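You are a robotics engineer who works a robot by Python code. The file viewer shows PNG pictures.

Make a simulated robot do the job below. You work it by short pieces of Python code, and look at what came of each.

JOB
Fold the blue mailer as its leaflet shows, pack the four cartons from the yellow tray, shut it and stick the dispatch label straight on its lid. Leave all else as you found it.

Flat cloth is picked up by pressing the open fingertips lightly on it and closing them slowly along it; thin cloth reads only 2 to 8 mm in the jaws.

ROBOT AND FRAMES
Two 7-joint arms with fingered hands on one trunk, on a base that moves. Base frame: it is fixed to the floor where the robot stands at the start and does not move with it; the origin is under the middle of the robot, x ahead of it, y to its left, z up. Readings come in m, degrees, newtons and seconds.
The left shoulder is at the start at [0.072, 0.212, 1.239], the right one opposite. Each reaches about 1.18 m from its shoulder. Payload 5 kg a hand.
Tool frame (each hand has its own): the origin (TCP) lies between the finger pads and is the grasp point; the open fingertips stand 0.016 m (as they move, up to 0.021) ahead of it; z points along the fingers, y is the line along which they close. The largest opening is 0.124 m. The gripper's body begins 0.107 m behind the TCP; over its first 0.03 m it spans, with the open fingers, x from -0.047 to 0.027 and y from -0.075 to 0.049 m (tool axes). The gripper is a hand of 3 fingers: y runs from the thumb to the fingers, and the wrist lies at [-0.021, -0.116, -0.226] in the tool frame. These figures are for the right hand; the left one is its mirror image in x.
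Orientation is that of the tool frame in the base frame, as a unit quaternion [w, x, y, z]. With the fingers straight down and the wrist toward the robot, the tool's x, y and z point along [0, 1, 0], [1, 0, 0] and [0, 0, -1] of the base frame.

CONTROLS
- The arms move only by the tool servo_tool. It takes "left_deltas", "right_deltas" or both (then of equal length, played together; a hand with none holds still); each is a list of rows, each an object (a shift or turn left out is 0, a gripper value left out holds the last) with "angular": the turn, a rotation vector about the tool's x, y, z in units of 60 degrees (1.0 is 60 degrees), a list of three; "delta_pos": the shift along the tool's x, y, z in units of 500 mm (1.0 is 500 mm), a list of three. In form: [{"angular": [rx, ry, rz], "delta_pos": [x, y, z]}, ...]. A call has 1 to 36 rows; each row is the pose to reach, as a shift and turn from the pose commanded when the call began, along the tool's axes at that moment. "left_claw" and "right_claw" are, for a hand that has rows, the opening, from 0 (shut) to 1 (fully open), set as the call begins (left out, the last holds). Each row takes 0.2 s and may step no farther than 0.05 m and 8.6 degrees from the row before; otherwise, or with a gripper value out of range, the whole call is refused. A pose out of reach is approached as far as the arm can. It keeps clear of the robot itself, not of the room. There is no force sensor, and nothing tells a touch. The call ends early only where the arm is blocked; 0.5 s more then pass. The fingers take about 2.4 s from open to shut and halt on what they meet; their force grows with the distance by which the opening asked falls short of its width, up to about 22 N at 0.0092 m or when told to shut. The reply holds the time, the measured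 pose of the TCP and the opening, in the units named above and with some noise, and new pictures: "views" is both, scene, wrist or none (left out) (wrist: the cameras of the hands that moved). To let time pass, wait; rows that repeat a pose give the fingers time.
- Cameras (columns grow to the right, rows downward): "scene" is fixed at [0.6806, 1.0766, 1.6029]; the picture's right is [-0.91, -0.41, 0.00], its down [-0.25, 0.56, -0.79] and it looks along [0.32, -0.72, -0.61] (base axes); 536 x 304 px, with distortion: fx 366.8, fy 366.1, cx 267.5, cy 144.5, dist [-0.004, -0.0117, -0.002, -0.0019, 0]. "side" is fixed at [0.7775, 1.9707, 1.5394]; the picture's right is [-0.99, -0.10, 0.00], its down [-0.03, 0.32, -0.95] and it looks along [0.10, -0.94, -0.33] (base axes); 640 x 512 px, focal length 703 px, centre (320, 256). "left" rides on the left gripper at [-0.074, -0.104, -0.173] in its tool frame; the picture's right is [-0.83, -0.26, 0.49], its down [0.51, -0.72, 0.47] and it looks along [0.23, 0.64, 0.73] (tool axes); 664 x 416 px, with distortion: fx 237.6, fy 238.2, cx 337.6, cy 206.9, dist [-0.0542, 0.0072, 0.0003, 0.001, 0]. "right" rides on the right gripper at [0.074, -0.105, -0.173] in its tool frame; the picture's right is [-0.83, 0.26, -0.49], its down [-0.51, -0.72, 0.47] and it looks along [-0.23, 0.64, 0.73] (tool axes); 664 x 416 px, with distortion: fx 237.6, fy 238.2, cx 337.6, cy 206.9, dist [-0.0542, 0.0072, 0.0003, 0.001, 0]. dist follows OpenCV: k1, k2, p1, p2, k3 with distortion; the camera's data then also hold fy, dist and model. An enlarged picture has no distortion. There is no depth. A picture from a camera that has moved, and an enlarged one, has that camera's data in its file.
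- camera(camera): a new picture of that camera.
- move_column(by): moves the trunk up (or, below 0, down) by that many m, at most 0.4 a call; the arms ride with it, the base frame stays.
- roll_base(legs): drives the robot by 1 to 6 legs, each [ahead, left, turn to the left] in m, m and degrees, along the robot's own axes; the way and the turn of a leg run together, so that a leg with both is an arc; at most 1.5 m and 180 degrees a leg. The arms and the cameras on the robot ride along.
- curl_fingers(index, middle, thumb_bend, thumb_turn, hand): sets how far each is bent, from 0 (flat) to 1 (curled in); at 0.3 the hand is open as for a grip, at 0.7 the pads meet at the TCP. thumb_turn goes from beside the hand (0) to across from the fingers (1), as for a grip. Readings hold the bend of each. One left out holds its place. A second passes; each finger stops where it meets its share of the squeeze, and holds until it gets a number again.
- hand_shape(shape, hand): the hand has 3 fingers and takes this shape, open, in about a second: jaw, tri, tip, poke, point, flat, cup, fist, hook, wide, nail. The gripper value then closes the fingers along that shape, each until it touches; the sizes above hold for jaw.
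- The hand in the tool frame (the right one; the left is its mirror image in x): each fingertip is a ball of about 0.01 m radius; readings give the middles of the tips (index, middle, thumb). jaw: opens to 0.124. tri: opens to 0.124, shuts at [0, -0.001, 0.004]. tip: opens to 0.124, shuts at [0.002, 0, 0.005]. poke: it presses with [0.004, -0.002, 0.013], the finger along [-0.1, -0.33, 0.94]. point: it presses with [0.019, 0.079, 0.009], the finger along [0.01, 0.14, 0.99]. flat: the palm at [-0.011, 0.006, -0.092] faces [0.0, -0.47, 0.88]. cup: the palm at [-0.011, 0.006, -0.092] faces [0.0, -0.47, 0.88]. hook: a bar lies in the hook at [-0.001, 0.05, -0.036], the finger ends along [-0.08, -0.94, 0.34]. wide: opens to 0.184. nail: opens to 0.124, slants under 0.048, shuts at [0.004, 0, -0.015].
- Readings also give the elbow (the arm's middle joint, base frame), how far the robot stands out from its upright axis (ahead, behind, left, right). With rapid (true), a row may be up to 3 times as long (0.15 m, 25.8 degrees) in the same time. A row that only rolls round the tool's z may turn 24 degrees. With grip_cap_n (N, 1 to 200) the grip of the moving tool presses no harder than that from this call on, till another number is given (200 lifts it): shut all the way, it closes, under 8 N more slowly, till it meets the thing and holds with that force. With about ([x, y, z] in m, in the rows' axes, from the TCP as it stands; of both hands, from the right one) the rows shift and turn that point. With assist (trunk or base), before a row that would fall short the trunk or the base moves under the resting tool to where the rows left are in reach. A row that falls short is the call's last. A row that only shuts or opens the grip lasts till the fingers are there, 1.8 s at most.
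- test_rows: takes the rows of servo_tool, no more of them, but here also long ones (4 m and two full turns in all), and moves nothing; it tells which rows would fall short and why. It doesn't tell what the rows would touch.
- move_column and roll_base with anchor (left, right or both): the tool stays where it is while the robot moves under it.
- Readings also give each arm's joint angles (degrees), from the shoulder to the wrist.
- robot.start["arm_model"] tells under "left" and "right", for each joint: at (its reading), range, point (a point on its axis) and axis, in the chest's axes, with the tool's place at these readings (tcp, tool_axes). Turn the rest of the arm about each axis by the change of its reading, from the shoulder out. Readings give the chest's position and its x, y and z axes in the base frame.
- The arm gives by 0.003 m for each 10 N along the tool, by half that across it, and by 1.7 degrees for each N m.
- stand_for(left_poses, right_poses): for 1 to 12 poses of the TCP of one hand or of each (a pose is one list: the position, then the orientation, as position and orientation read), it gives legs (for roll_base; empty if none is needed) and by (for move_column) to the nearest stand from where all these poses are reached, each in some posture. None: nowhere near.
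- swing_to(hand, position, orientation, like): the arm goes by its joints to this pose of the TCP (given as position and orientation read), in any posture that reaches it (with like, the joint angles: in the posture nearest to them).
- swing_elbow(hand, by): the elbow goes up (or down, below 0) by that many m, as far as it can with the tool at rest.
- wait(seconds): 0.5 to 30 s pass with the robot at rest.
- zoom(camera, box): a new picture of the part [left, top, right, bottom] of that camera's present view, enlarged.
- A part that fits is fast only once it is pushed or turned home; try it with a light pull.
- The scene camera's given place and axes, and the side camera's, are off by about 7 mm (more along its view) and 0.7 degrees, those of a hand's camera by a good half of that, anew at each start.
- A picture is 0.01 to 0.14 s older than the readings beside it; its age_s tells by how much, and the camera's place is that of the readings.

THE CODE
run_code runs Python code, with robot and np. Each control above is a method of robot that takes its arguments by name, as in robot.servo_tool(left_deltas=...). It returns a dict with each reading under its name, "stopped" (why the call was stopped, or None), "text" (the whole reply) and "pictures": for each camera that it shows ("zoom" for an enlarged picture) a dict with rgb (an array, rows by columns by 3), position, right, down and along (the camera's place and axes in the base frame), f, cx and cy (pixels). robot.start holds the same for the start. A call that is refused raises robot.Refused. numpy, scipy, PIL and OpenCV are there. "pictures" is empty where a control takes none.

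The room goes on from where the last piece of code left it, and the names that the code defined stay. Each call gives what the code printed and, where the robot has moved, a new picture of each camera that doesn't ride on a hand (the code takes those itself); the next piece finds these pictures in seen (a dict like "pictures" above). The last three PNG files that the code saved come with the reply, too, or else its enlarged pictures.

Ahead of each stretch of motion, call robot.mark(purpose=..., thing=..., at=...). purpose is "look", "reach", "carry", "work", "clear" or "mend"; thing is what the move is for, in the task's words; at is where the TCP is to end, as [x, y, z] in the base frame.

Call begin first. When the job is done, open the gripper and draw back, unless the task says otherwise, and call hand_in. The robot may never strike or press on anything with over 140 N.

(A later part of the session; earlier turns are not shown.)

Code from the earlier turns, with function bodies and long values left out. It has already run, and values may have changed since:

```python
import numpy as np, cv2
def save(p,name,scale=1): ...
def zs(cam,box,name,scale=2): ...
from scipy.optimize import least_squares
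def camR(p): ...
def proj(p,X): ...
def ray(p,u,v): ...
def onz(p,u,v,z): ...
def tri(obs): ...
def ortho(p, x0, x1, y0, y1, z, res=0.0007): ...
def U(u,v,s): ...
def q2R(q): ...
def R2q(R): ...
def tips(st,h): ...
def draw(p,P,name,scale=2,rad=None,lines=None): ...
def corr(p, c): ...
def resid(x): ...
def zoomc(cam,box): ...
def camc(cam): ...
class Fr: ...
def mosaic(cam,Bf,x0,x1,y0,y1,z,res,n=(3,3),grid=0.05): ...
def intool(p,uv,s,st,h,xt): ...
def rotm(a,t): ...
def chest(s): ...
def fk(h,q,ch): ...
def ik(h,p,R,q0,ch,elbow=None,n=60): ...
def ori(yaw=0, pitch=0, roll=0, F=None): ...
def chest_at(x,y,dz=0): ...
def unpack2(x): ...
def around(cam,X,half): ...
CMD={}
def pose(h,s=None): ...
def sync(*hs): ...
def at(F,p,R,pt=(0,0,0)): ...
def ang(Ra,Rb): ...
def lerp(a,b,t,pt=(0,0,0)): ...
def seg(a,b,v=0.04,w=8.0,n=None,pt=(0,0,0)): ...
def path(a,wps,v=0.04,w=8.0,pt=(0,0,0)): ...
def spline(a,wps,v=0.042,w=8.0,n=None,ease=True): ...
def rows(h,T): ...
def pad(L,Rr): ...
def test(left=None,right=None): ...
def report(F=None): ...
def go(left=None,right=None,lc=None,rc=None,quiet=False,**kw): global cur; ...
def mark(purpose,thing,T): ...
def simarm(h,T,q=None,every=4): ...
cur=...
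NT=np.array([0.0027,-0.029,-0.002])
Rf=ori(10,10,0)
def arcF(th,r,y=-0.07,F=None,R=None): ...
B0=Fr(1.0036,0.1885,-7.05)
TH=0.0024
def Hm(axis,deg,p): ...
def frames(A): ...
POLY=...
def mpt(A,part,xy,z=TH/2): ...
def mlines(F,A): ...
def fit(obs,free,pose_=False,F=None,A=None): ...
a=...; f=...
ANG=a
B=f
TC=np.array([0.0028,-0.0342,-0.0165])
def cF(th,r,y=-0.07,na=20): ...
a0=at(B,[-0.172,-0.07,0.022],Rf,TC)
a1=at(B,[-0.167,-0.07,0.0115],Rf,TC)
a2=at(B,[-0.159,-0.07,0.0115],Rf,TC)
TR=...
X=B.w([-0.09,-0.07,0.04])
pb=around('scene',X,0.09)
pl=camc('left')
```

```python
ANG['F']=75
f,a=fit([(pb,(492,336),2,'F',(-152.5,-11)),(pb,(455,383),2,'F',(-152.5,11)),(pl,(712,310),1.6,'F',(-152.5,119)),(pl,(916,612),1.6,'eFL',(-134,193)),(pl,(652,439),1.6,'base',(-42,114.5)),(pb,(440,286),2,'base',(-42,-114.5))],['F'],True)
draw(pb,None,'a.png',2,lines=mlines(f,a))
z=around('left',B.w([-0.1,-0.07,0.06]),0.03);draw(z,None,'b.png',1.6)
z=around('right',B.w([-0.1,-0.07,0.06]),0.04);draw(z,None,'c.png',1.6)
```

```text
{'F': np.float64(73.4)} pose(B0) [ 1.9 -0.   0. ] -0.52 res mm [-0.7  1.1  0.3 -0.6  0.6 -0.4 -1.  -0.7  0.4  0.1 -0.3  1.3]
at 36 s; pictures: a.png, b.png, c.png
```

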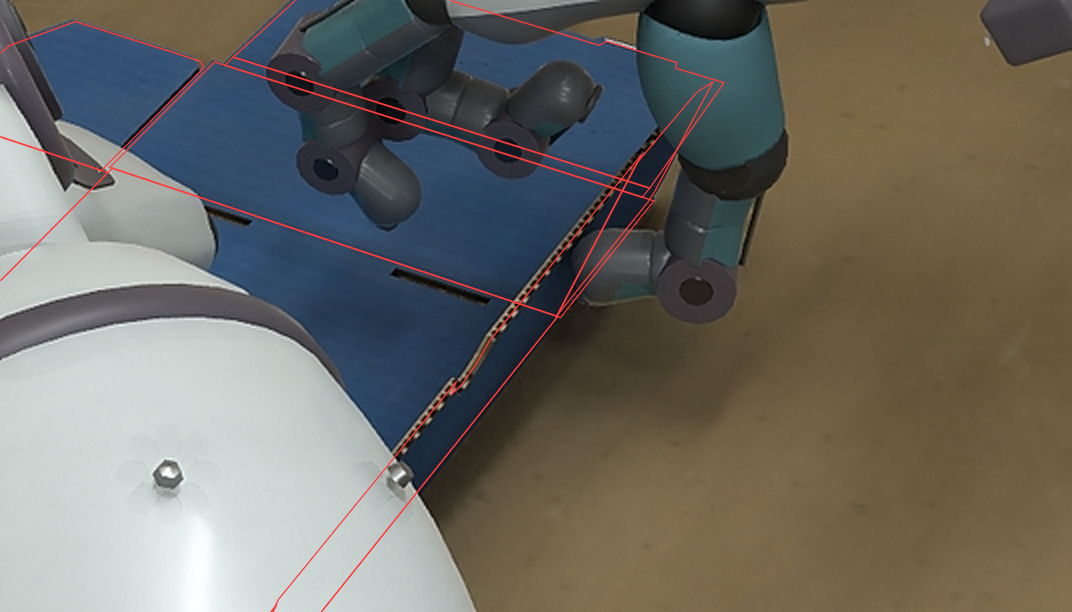

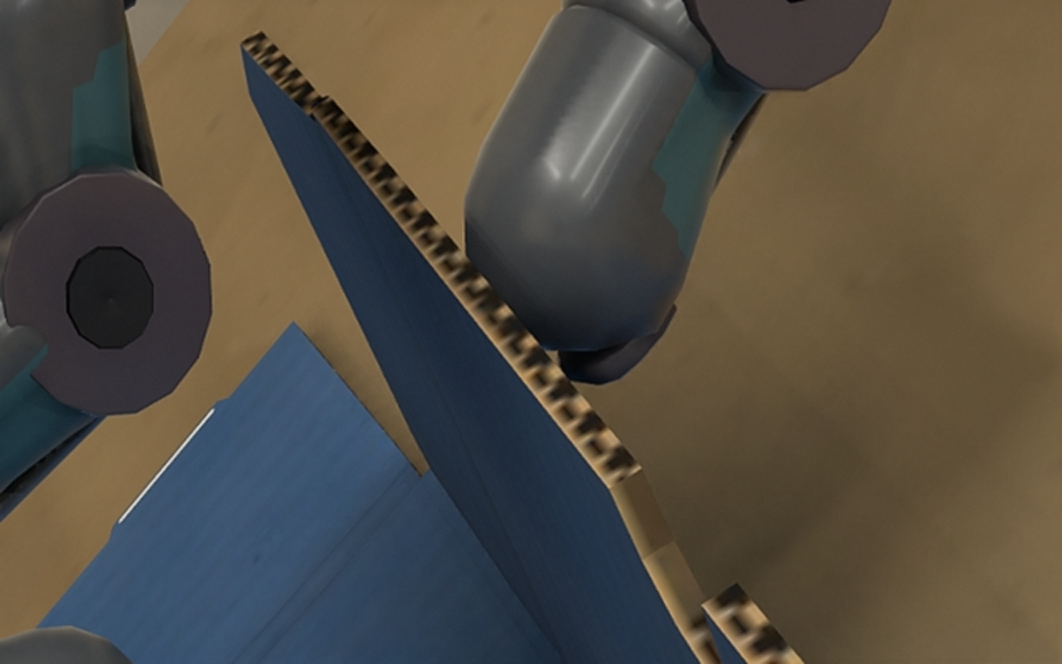

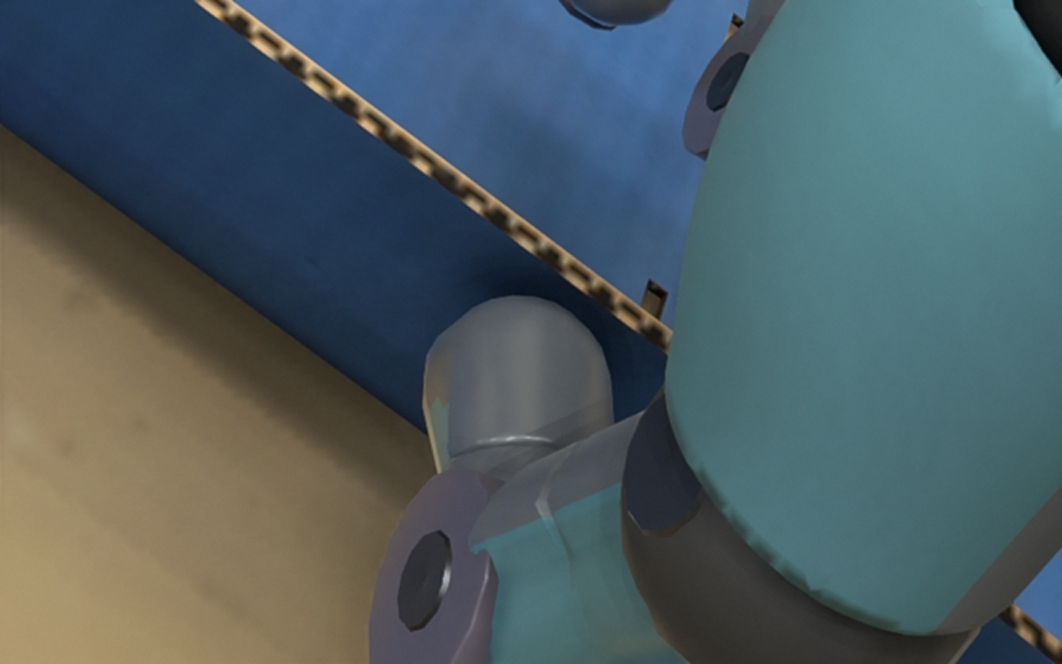

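```python
B=f; ANG=a
def nF(th,r,y=-0.07):
    t=np.radians(th-1.2); return at(B,[-0.0795-r*np.cos(t),y,0.0012+r*np.sin(t)],Rf,NT)
TR=[nF(t,r) for t,r in [(85,0.053),(100,0.055),(115,0.057),(127,0.059),(136,0.06),(136,0.06),(136,0.06),(120,0.058),(100,0.056),(80,0.056),(68,0.06)]]
go(None,TR)
pb=around('scene',X,0.09); draw(pb,tips(cur,'right'),'a.png',2)
pl=camc('left'); draw(pl,tips(cur,'right'),'b.png',1.6)
```

```text
left tcp [10.3 75.1 18.3] err [-0.  -1.2  3.7] 0.7 gap 0.1092 [0.35, 0.3, 0.38, 0.97] q [ 83  17 -47  73  72 -73 -57] elbow(B0) [-0.37  0.44  0.15]
   tips [[3.8, 12.7, 12.0], [26.7, 3.3, 18.8], [8.1, 144.0, 13.9]] tool [[-8.2, 62.2, 6.2], [15.6, 71.8, 4.7], [-2.6, -69.0, 2.2]]
right tcp [-74.3 -63.6  60.1] err [-0.   3.8  0.7] 0.3 gap 0.0459 [0.65, 0.93, 0.45, 1.0] q [ 71  46 -47 112  33 -69  41] elbow(B0) [-0.52 -0.42  0.16]
   tips [[-44.5, -55.4, 80.0], [-85.9, -79.3, 115.8], [-110.6, -67.9, 70.8]] tool [[2.5, 33.8, -14.1], [-13.3, -4.1, -57.4], [2.5, -34.0, -17.1]]
t 40.8 chest [-0.793  0.124  0.4  ] stopped None
at 41 s; pictures: scene, side, a.png, b.png
```

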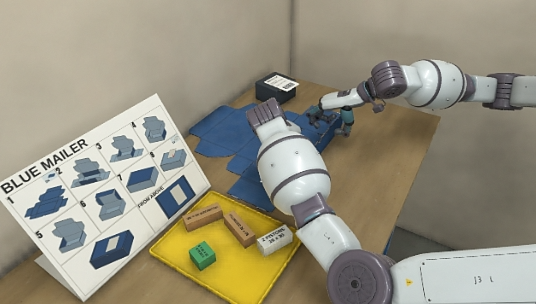

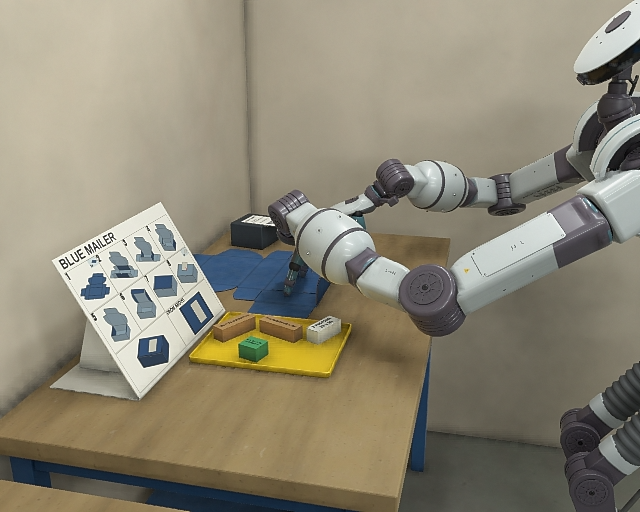

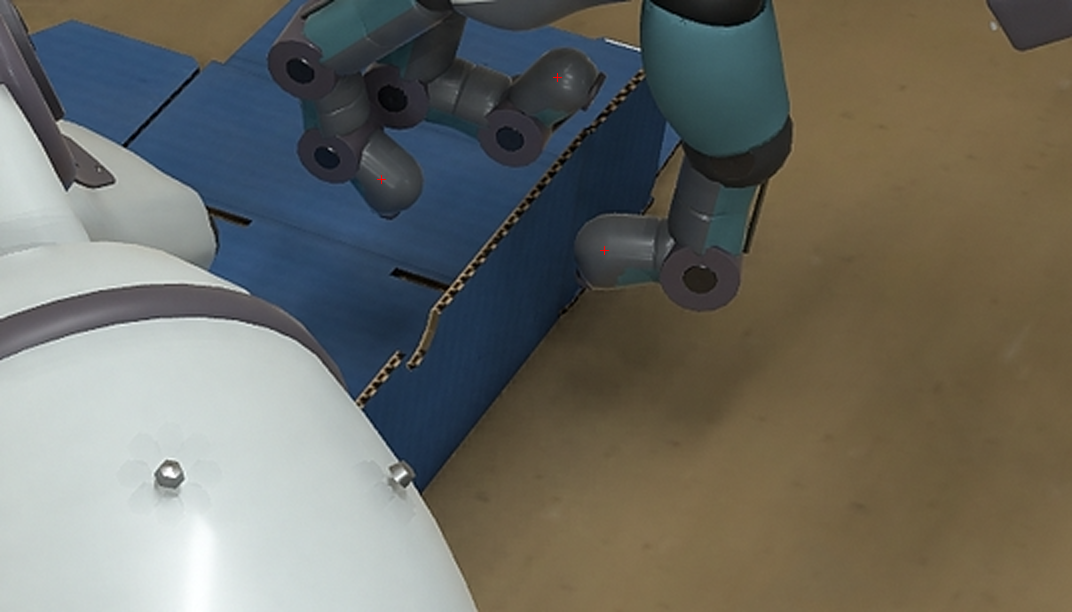

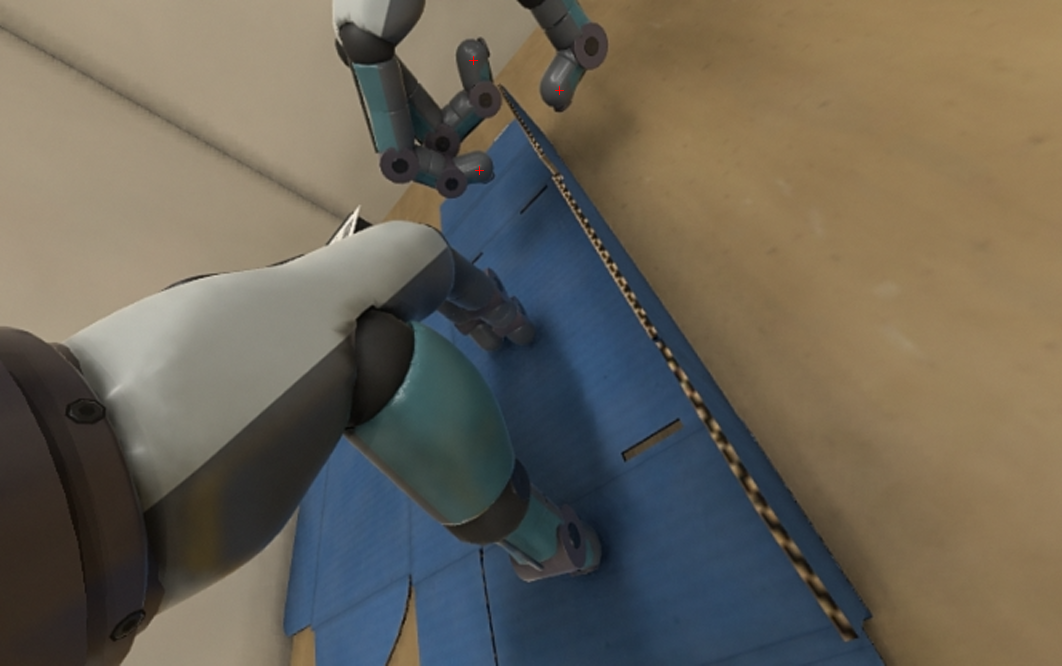

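```python
ANG['F']=88
f,a=fit([(pb,(436,311),2,'F',(-152.5,-11)),(pb,(400,355),2,'F',(-152.5,11)),(pl,(658,343),1.6,'F',(-152.5,119)),(pl,(850,638),1.6,'eFL',(-134,193)),(pl,(652,440),1.6,'base',(-42,114.5)),(pb,(200,66),2,'base',(81,-194))],['F'],True)
draw(pb,None,'a.png',2,lines=mlines(f,a))
```

```text
{'F': np.float64(86.4)} pose(B0) [3.4 0.9 0. ] -0.11 res mm [-1.1  0.5 -0.4 -0.5  1.  -0.3  0.2 -0.9  0.1  1.   0.7 -1.3]
at 41 s; pictures: a.png
```

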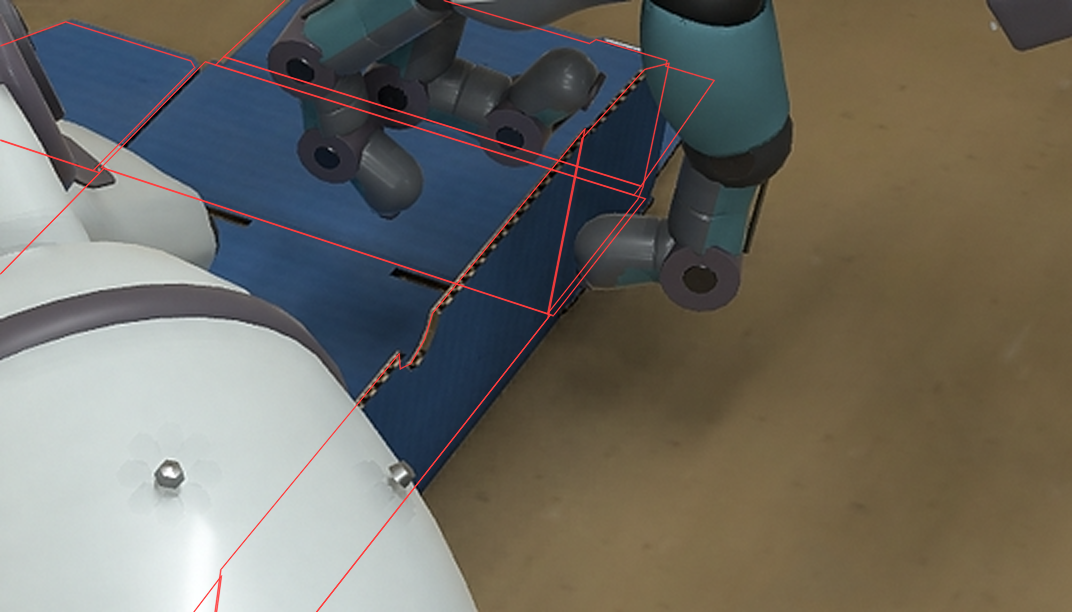

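```python
ANG['F']=88; B=Fr(*B0.w([0.0015,0,0])[:2],-7.1)
sync('right')
pL,RL=CMD['left']
endL=(pL+B0.R@np.array([-0.25,-0.012,0]),RL)
TL=[CMD['left']]*3+spline(CMD['left'],[endL],v=0.022)
Rd=ori(90,10,0,B0)
pR,RR=CMD['right']
TR=spline(CMD['right'],[(pR+[0,0,0.06],RR),at(B0,[-0.05,-0.17,0.125],ori(50,10,0,B0),NT),at(B0,[-0.005,-0.21,0.06],Rd,NT)],n=len(TL)+2)
print(len(TL),len(TR)); simarm('left',TL);simarm('right',TR);test(TL,TR)
```

```text
16 18
0 [ 83.  17. -48.  72.  72. -73. -57.] 0.0 elbow [-0.37  0.44  0.15] fore [-0.16  0.29  0.2 ]
4 [ 81.  19. -48.  79.  71. -73. -53.] 0.0 elbow [-0.38  0.46  0.14] fore [-0.18  0.3   0.2 ]
8 [ 75.  24. -49.  94.  68. -74. -43.] 0.0 elbow [-0.42  0.5   0.11] fore [-0.24  0.31  0.19]
12 [ 70.  27. -49. 108.  64. -74. -35.] 0.0 elbow [-0.45  0.53  0.09] fore [-0.31  0.32  0.18]
15 [ 68.  29. -50. 115.  61. -75. -30.] 0.0 elbow [-0.47  0.54  0.08] fore [-0.35  0.33  0.17]
0 [ 72.  46. -47. 113.  35. -71.  41.] 0.0 elbow [-0.52 -0.42  0.16] fore [-0.34 -0.23  0.23]
4 [ 77.  50. -45. 110.  51. -65.  24.] 0.0 elbow [-0.52 -0.44  0.2 ] fore [-0.33 -0.27  0.27]
8 [ 80.  52. -44.  95.  80. -60. -15.] 0.0 elbow [-0.52 -0.45  0.22] fore [-0.28 -0.34  0.29]
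12 [ 84.  47. -43.  79.  98. -72. -48.] 0.0 elbow [-0.48 -0.42  0.22] fore [-0.23 -0.36  0.28]
16 [ 88.  39. -45.  60. 104. -88. -76.] 0.0 elbow [-0.43 -0.37  0.22] fore [-0.17 -0.35  0.25]
17 [ 89.  37. -46.  57. 104. -90. -79.] 0.0 elbow [-0.42 -0.36  0.22] fore [-0.16 -0.35  0.25]
every row is in reach
left fingertips at the last pose, as now bent (base frame): [[0.761, 0.219, 0.854], [0.783, 0.207, 0.86], [0.782, 0.348, 0.856]]
right fingertips at the last pose, as now bent (base frame): [[0.98, 0.036, 0.931], [0.991, -0.009, 0.967], [0.973, -0.03, 0.923]]
at 43 s; pictures: scene, side
```

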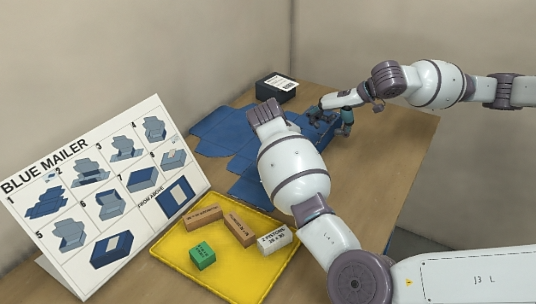

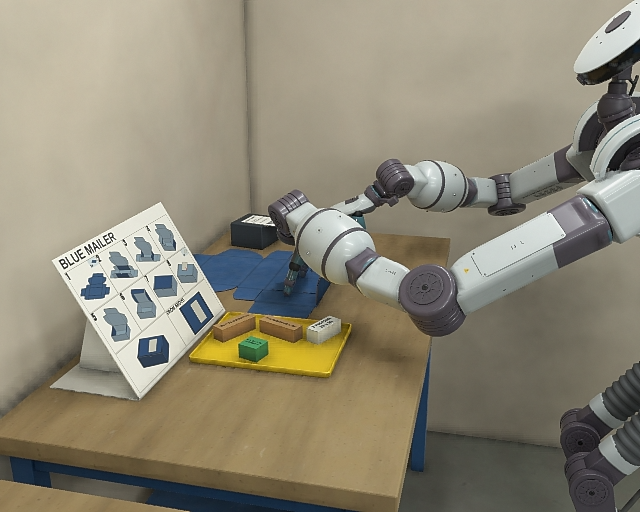

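```python
mark('carry','blue mailer',TL)
go(TL,TR)
B=Fr(*B0.w([-0.2485,-0.012,0])[:2],-7.1)
pr=camc('right');pl=camc('left');ps=zoomc('scene',[220,70,440,240])
L=mlines(B,ANG)
draw(pr,None,'a.png',1.8,lines=L);draw(pl,None,'b.png',1.8,lines=L);draw(ps,None,'c.png',2,lines=L)
```

```text
left tcp [-235.7   63.8   18.6] err [ 2.9 -0.1  4. ] 0.9 gap 0.1091 [0.35, 0.3, 0.38, 0.98] q [ 68  29 -50 116  61 -75 -30] elbow(B0) [-0.47  0.54  0.08]
   tips [[-242.2, 1.5, 12.3], [-219.3, -7.9, 19.2], [-235.8, 131.8, 15.6]] tool [[-8.2, 62.2, 6.2], [15.6, 71.8, 4.7], [-0.2, -68.0, 1.3]]
right tcp [  -3.9 -182.    61.8] err [-0.3 -0.9 -1.3] 0.4 gap 0.0459 [0.65, 0.93, 0.45, 1.0] q [ 88  37 -45  57 103 -90 -79] elbow(B0) [-0.42 -0.36  0.22]
   tips [[-6.6, -151.2, 81.6], [9.5, -196.0, 117.6], [-6.2, -218.5, 72.7]] tool [[2.5, 33.8, -14.1], [-13.3, -4.1, -57.4], [2.5, -34.0, -17.1]]
t 47.4 chest [-0.792  0.124  0.398] stopped None
at 48 s; pictures: scene, side, a.png, b.png, c.png
```

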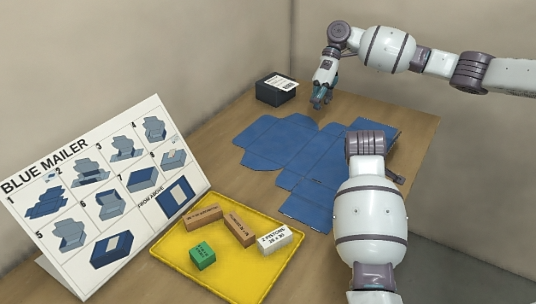

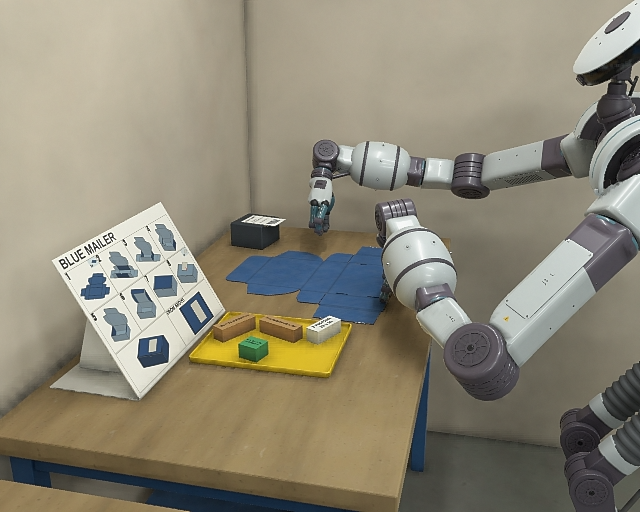

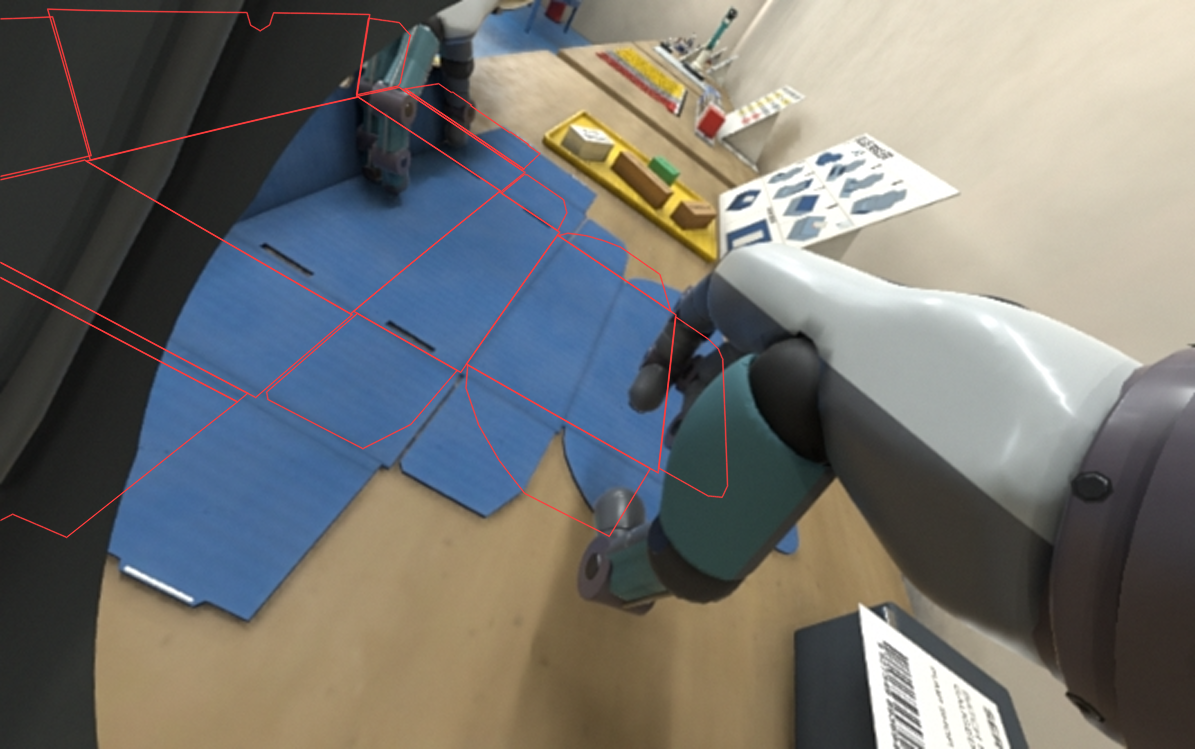

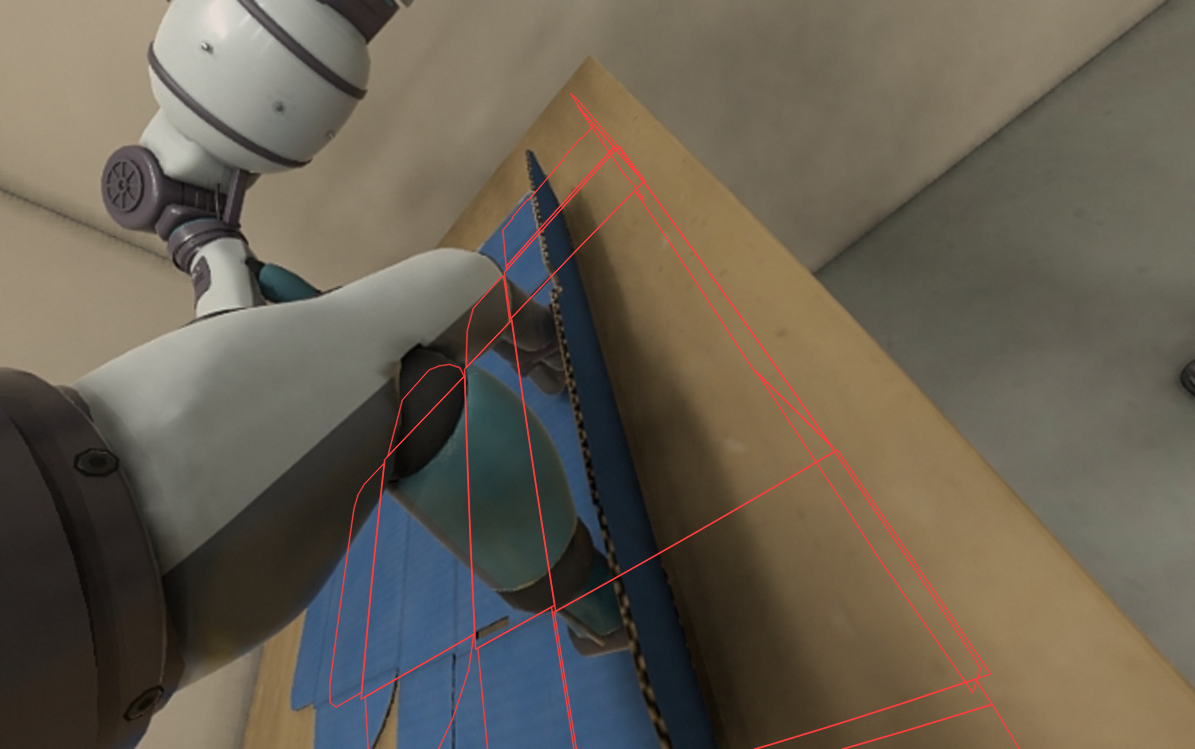

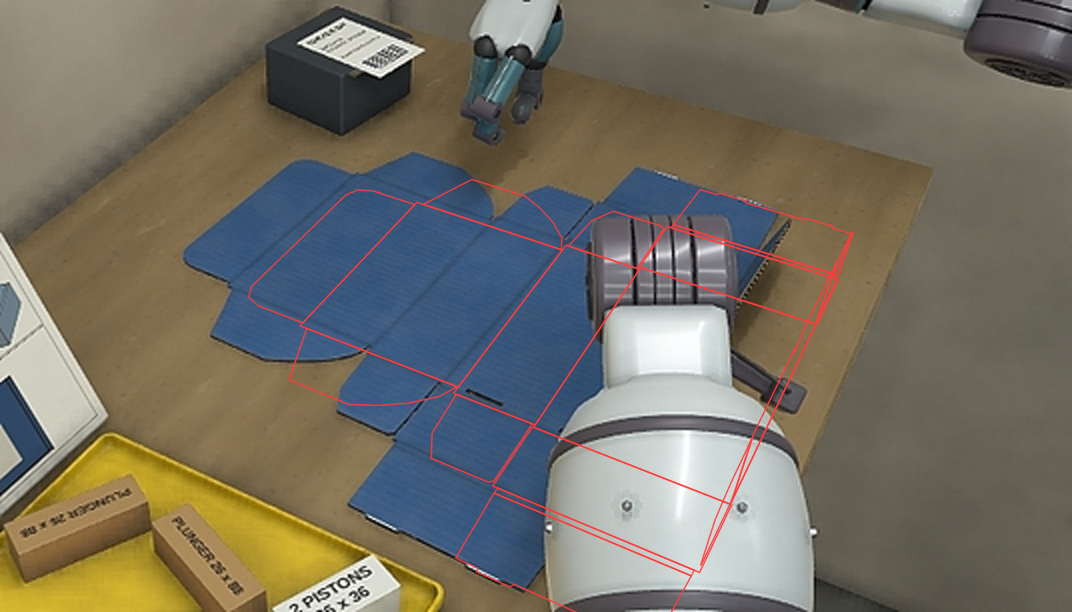

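```python
B=Fr(*B0.w([-0.175,-0.012,0])[:2],-7.1)
obs=[(ps,(413,152),2,'dR',(277,-173.5)),(ps,(212,335),2,'dL',(277,173.5)),(ps,(636,168),2,'bR',(73.5,-272)),(ps,(484,397),2,'base',(42,114.5)),(ps,(349,504),2,'bL',(73.5,272)),
(pr,(287,259),1.8,'base',(-42,-114.5)),(pr,(411,335),1.8,'base',(42,-114.5)),(pr,(247,620),1.8,'bR',(73.5,-272)),(pl,(529,150),1.8,'eFR',(-134,-193)),(pl,(556,287),1.8,'F',(-152.5,-11))]
f,a=fit(obs,['F'],True); L=mlines(f,a)
draw(pr,None,'a.png',1.8,lines=L);draw(pl,None,'b.png',1.8,lines=L);draw(ps,None,'c.png',2,lines=L)
B=f; report()
```

```text
{'F': np.float64(72.0)} pose(B0) [-169.1  -10.4    0. ] -2.92 res mm [ 2.4  2.3 -1.1  0.9  1.1  1.8 -1.   2.8 -3.   1.1  0.3  1.8 -0.5  2.4
  0.2  0.3  3.6  5.3 -5.  -8.8]
left tcp [-68.8  71.1  18.6] err [2.9 0.1 4. ] 0.9 gap 0.1091 [0.35, 0.3, 0.38, 0.98] q [ 68  29 -50 116  61 -75 -30] elbow(B0) [-0.47  0.54  0.08]
   tips [[-72.1, 8.4, 12.3], [-48.8, 0.2, 19.2], [-72.2, 138.9, 15.6]] tool [[-8.2, 62.2, 6.2], [15.6, 71.8, 4.7], [-0.2, -68.0, 1.3]]
right tcp [ 175.  -162.9   61.8] err [-0.2 -0.9 -1.3] 0.4 gap 0.0459 [0.65, 0.93, 0.45, 1.0] q [ 88  37 -45  57 103 -90 -79] elbow(B0) [-0.42 -0.36  0.22]
   tips [[170.8, -132.3, 81.6], [189.1, -176.2, 117.6], [174.6, -199.4, 72.7]] tool [[2.5, 33.8, -14.1], [-13.3, -4.1, -57.4], [2.5, -34.0, -17.1]]
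t 47.4 chest [-0.792  0.124  0.398] stopped None
at 48 s; pictures: a.png, b.png, c.png
```

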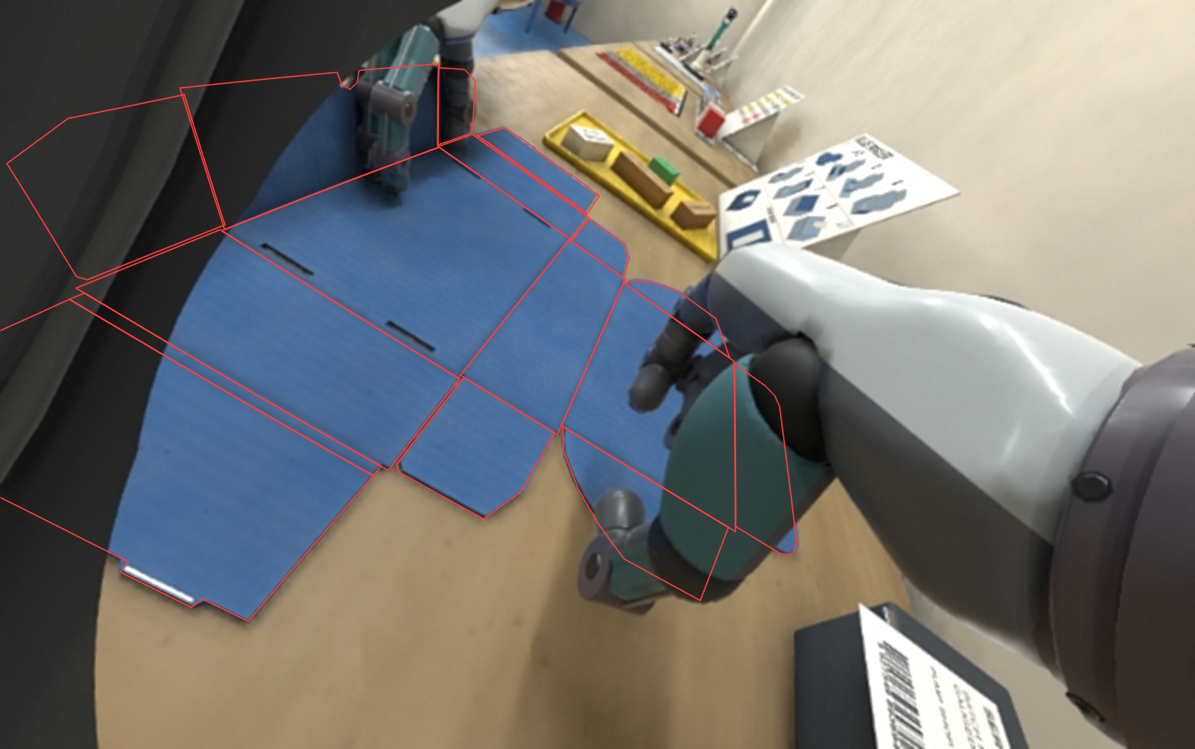

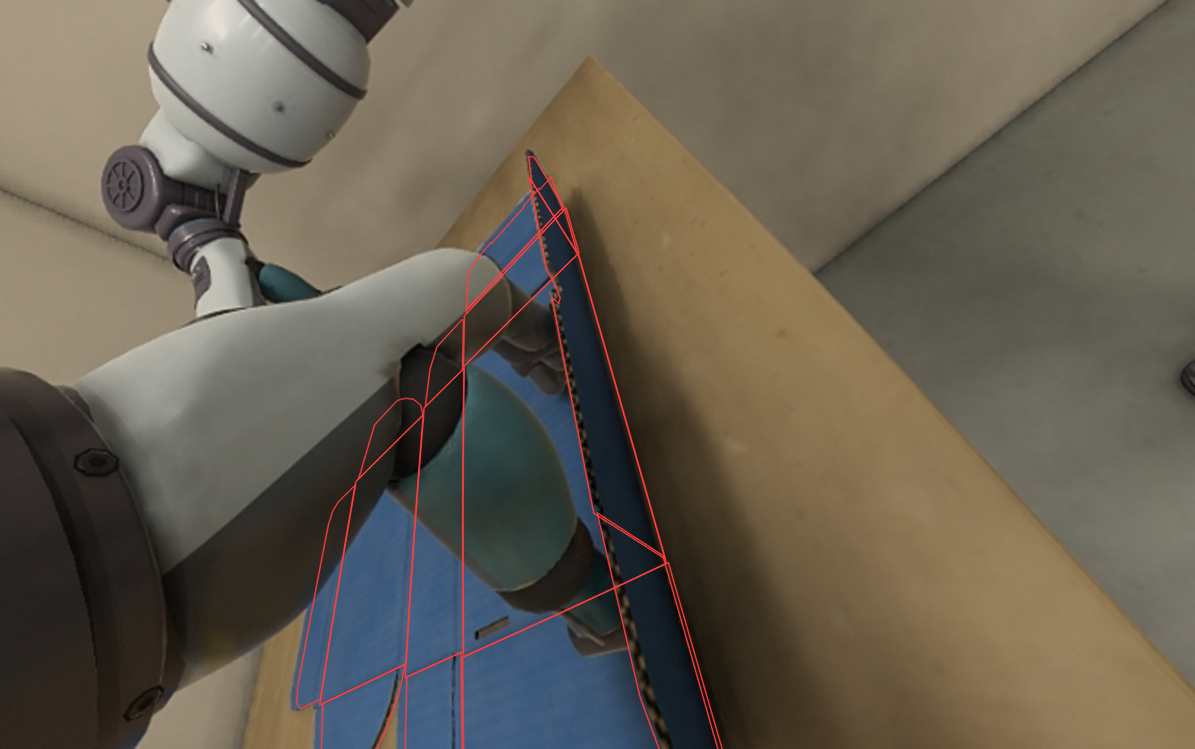

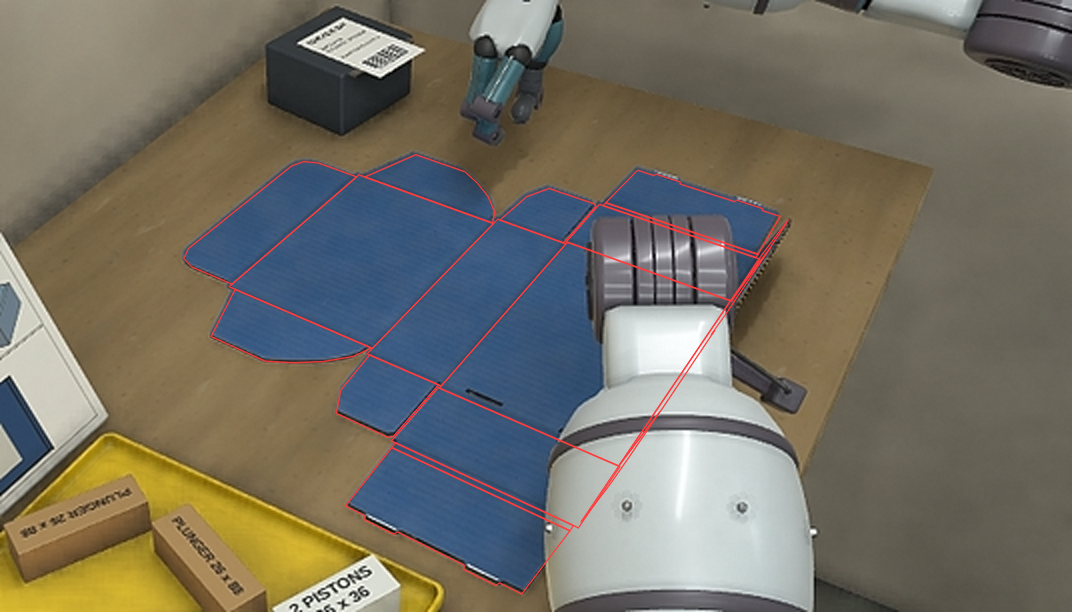

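```python
sync('left')
LI=np.array(cur['left_fingertips'][0])
i0=B0.l(tips(cur,'left')[0]); print(i0)
Ru=ori(-90,0,-6,B0)
d0=at(B0,[i0[0]+0.002,i0[1],0.021],ori(-92,0,-6,B0),LI)
d1=at(B0,[i0[0]-0.078,i0[1]-0.004,0.021],Ru,LI)
TL=seg(CMD['left'],d0,n=3,pt=LI)+spline(d0,[d1],v=0.018)
mark('carry','blue mailer',TL)
go(TL,None,quiet=True)
Rh=ori(-90,0.9,10,B0)
TL=spline(CMD['left'],[at(B0,[-0.27,0.07,0.05],ori(-90,0,0,B0)),at(B0,[-0.15,0.07,0.06],Rh),at(B0,[-0.025,0.075,0.04],Rh)])
mark('reach','lid of the blue mailer',TL)
go(TL,None,lc=0.75)
B=Fr(*B0.w([-0.25,-0.014,0])[:2],-7.5)
pr=camc('right');pl=camc('left');ps=zoomc('scene',[220,70,440,240])
L=mlines(B,ANG)
draw(pr,None,'a.png',1.8,lines=L);draw(pl,None,'b.png',1.8,lines=L);draw(ps,None,'c.png',2,lines=L)
```

```text
[-0.24068474  0.00166263  0.01230477]
left tcp [135.4  91.6  29.5] err [ -4.2  -1.  -10.5] 1.0 gap 0.0939 [0.4, 0.4, 0.39, 0.99] q [ 82  19 -48  79  73 -76 -51] elbow(B0) [-0.38  0.46  0.15]
   tips [[130.1, 34.8, 23.3], [154.0, 36.5, 27.1], [133.2, 148.9, 24.9]] tool [[-8.5, 56.5, 5.3], [15.7, 55.8, 5.4], [-0.5, -57.4, 4.2]]
right tcp [ 177.3 -163.1   62.2] err [ 2.  -1.1 -0.9] 0.1 gap 0.0459 [0.65, 0.93, 0.45, 1.0] q [ 88  37 -45  57 103 -90 -79] elbow(B0) [-0.42 -0.36  0.22]
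   tips [[173.2, -132.4, 82.0], [191.3, -176.3, 118.0], [176.7, -199.6, 73.1]] tool [[2.5, 33.8, -14.1], [-13.3, -4.1, -57.4], [2.5, -34.0, -17.1]]
t 52.1 chest [-0.79   0.122  0.399] stopped None
at 52 s; pictures: scene, side, a.png, b.png, c.png
```

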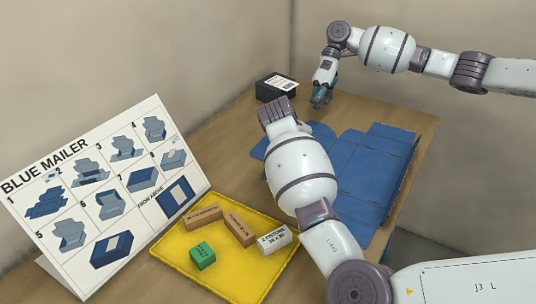

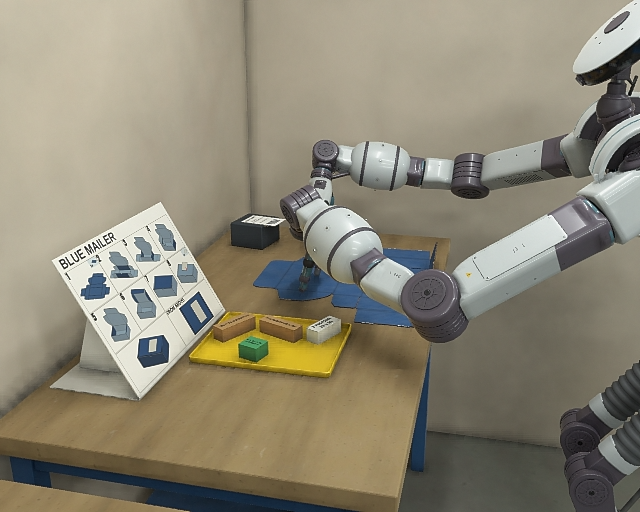

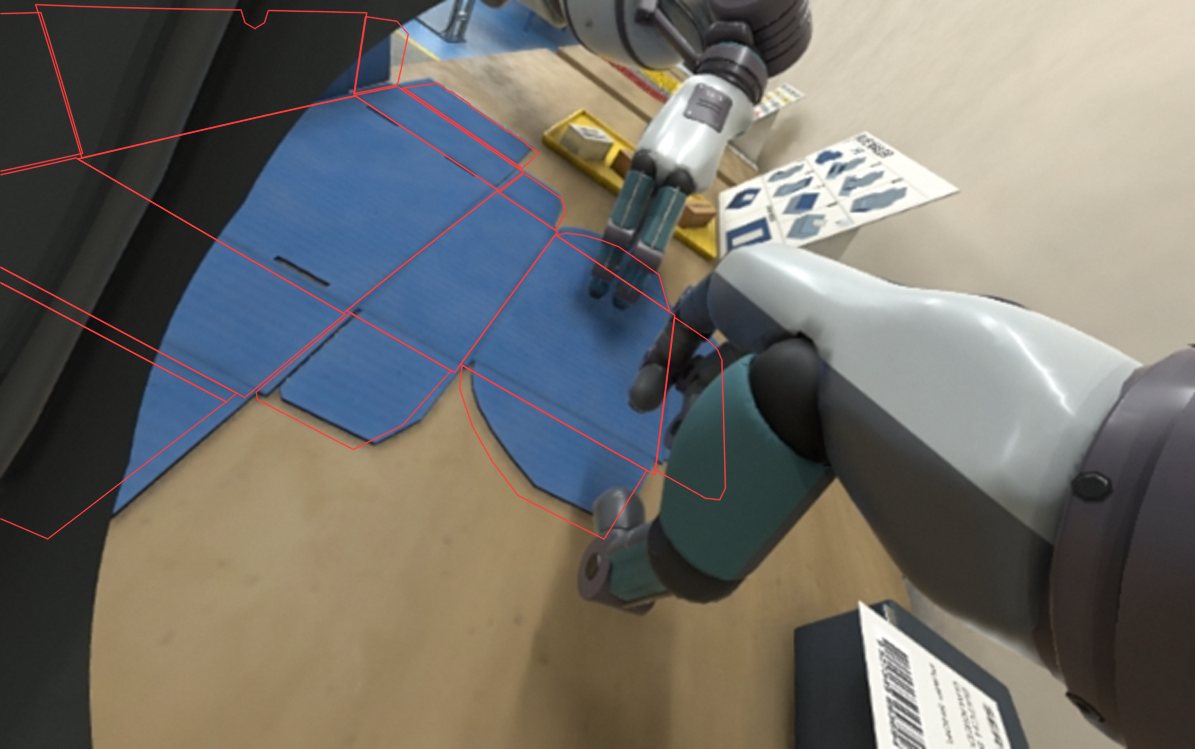

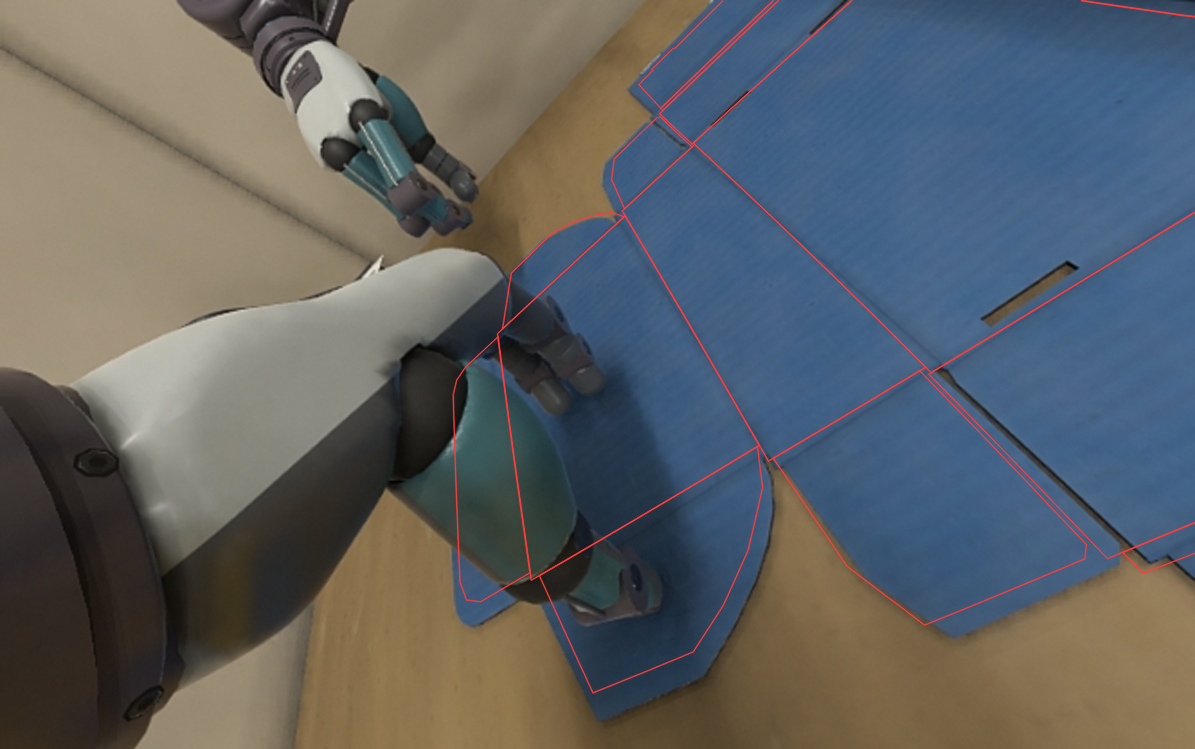

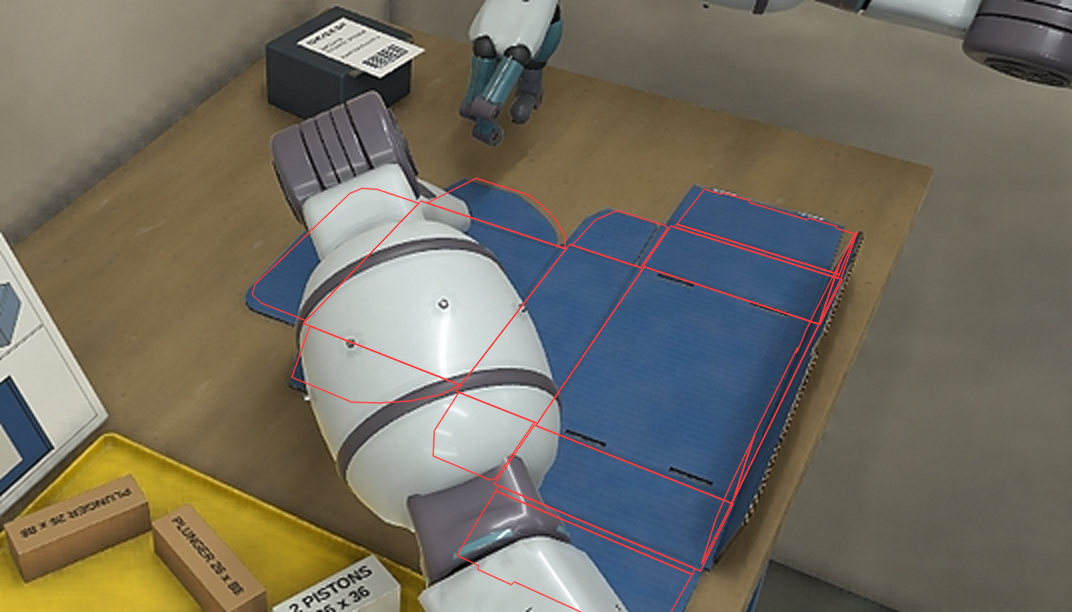

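```python
obs=[(ps,(467,179),2,'dR',(277,-173.5)),(ps,(695,185),2,'bR',(73.5,-272)),(ps,(586,437),2,'base',(42,114.5)),(ps,(691,476),2,'base',(-42,114.5)),(ps,(675,279),2,'base',(42,-114.5)),
(pr,(302,271),1.8,'base',(42,-114.5)),(pr,(535,486),1.8,'dR',(219,-173.5)),(pl,(1030,293),1.8,'base',(42,114.5)),(pl,(602,721),1.8,'dL',(277,173.5)),(ps,(861,233),2,'eFR',(-134,-193))]
f,a=fit(obs,['F'],True); L=mlines(f,a)
z=zoomc('scene',[330,130,440,270]);draw(z,None,'a.png',2,lines=L)
draw(ps,None,'c.png',2,lines=L)
B=f;ANG=a;report()
```

```text
{'F': np.float64(76.3)} pose(B0) [-249.5  -14.2    0. ] 1.62 res mm [-1.7  1.7 -2.2  2.1  0.1  2.5 -0.   1.9  0.3  3.  -0.8  3.1 -1.7  1.5
 -1.7  2.   2.3 -3.4  0.2 -0.4]
left tcp [222.7  82.1  29.5] err [ -4.2  -0.7 -10.5] 1.0 gap 0.0939 [0.4, 0.4, 0.39, 0.99] q [ 82  19 -48  79  73 -76 -51] elbow(B0) [-0.38  0.46  0.15]
   tips [[213.0, 25.9, 23.3], [236.9, 25.7, 27.1], [225.1, 139.4, 24.9]] tool [[-8.5, 56.5, 5.3], [15.7, 55.8, 5.4], [-0.5, -57.4, 4.2]]
right tcp [ 244.3 -175.1   62.2] err [ 1.9 -1.3 -0.9] 0.1 gap 0.0459 [0.65, 0.93, 0.45, 1.0] q [ 88  37 -45  57 103 -90 -79] elbow(B0) [-0.42 -0.36  0.22]
   tips [[242.6, -144.2, 82.0], [257.3, -189.5, 118.0], [240.9, -211.5, 73.1]] tool [[2.5, 33.8, -14.1], [-13.3, -4.1, -57.4], [2.5, -34.0, -17.1]]
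t 52.1 chest [-0.79   0.122  0.399] stopped None
at 52 s; pictures: a.png, c.png
```

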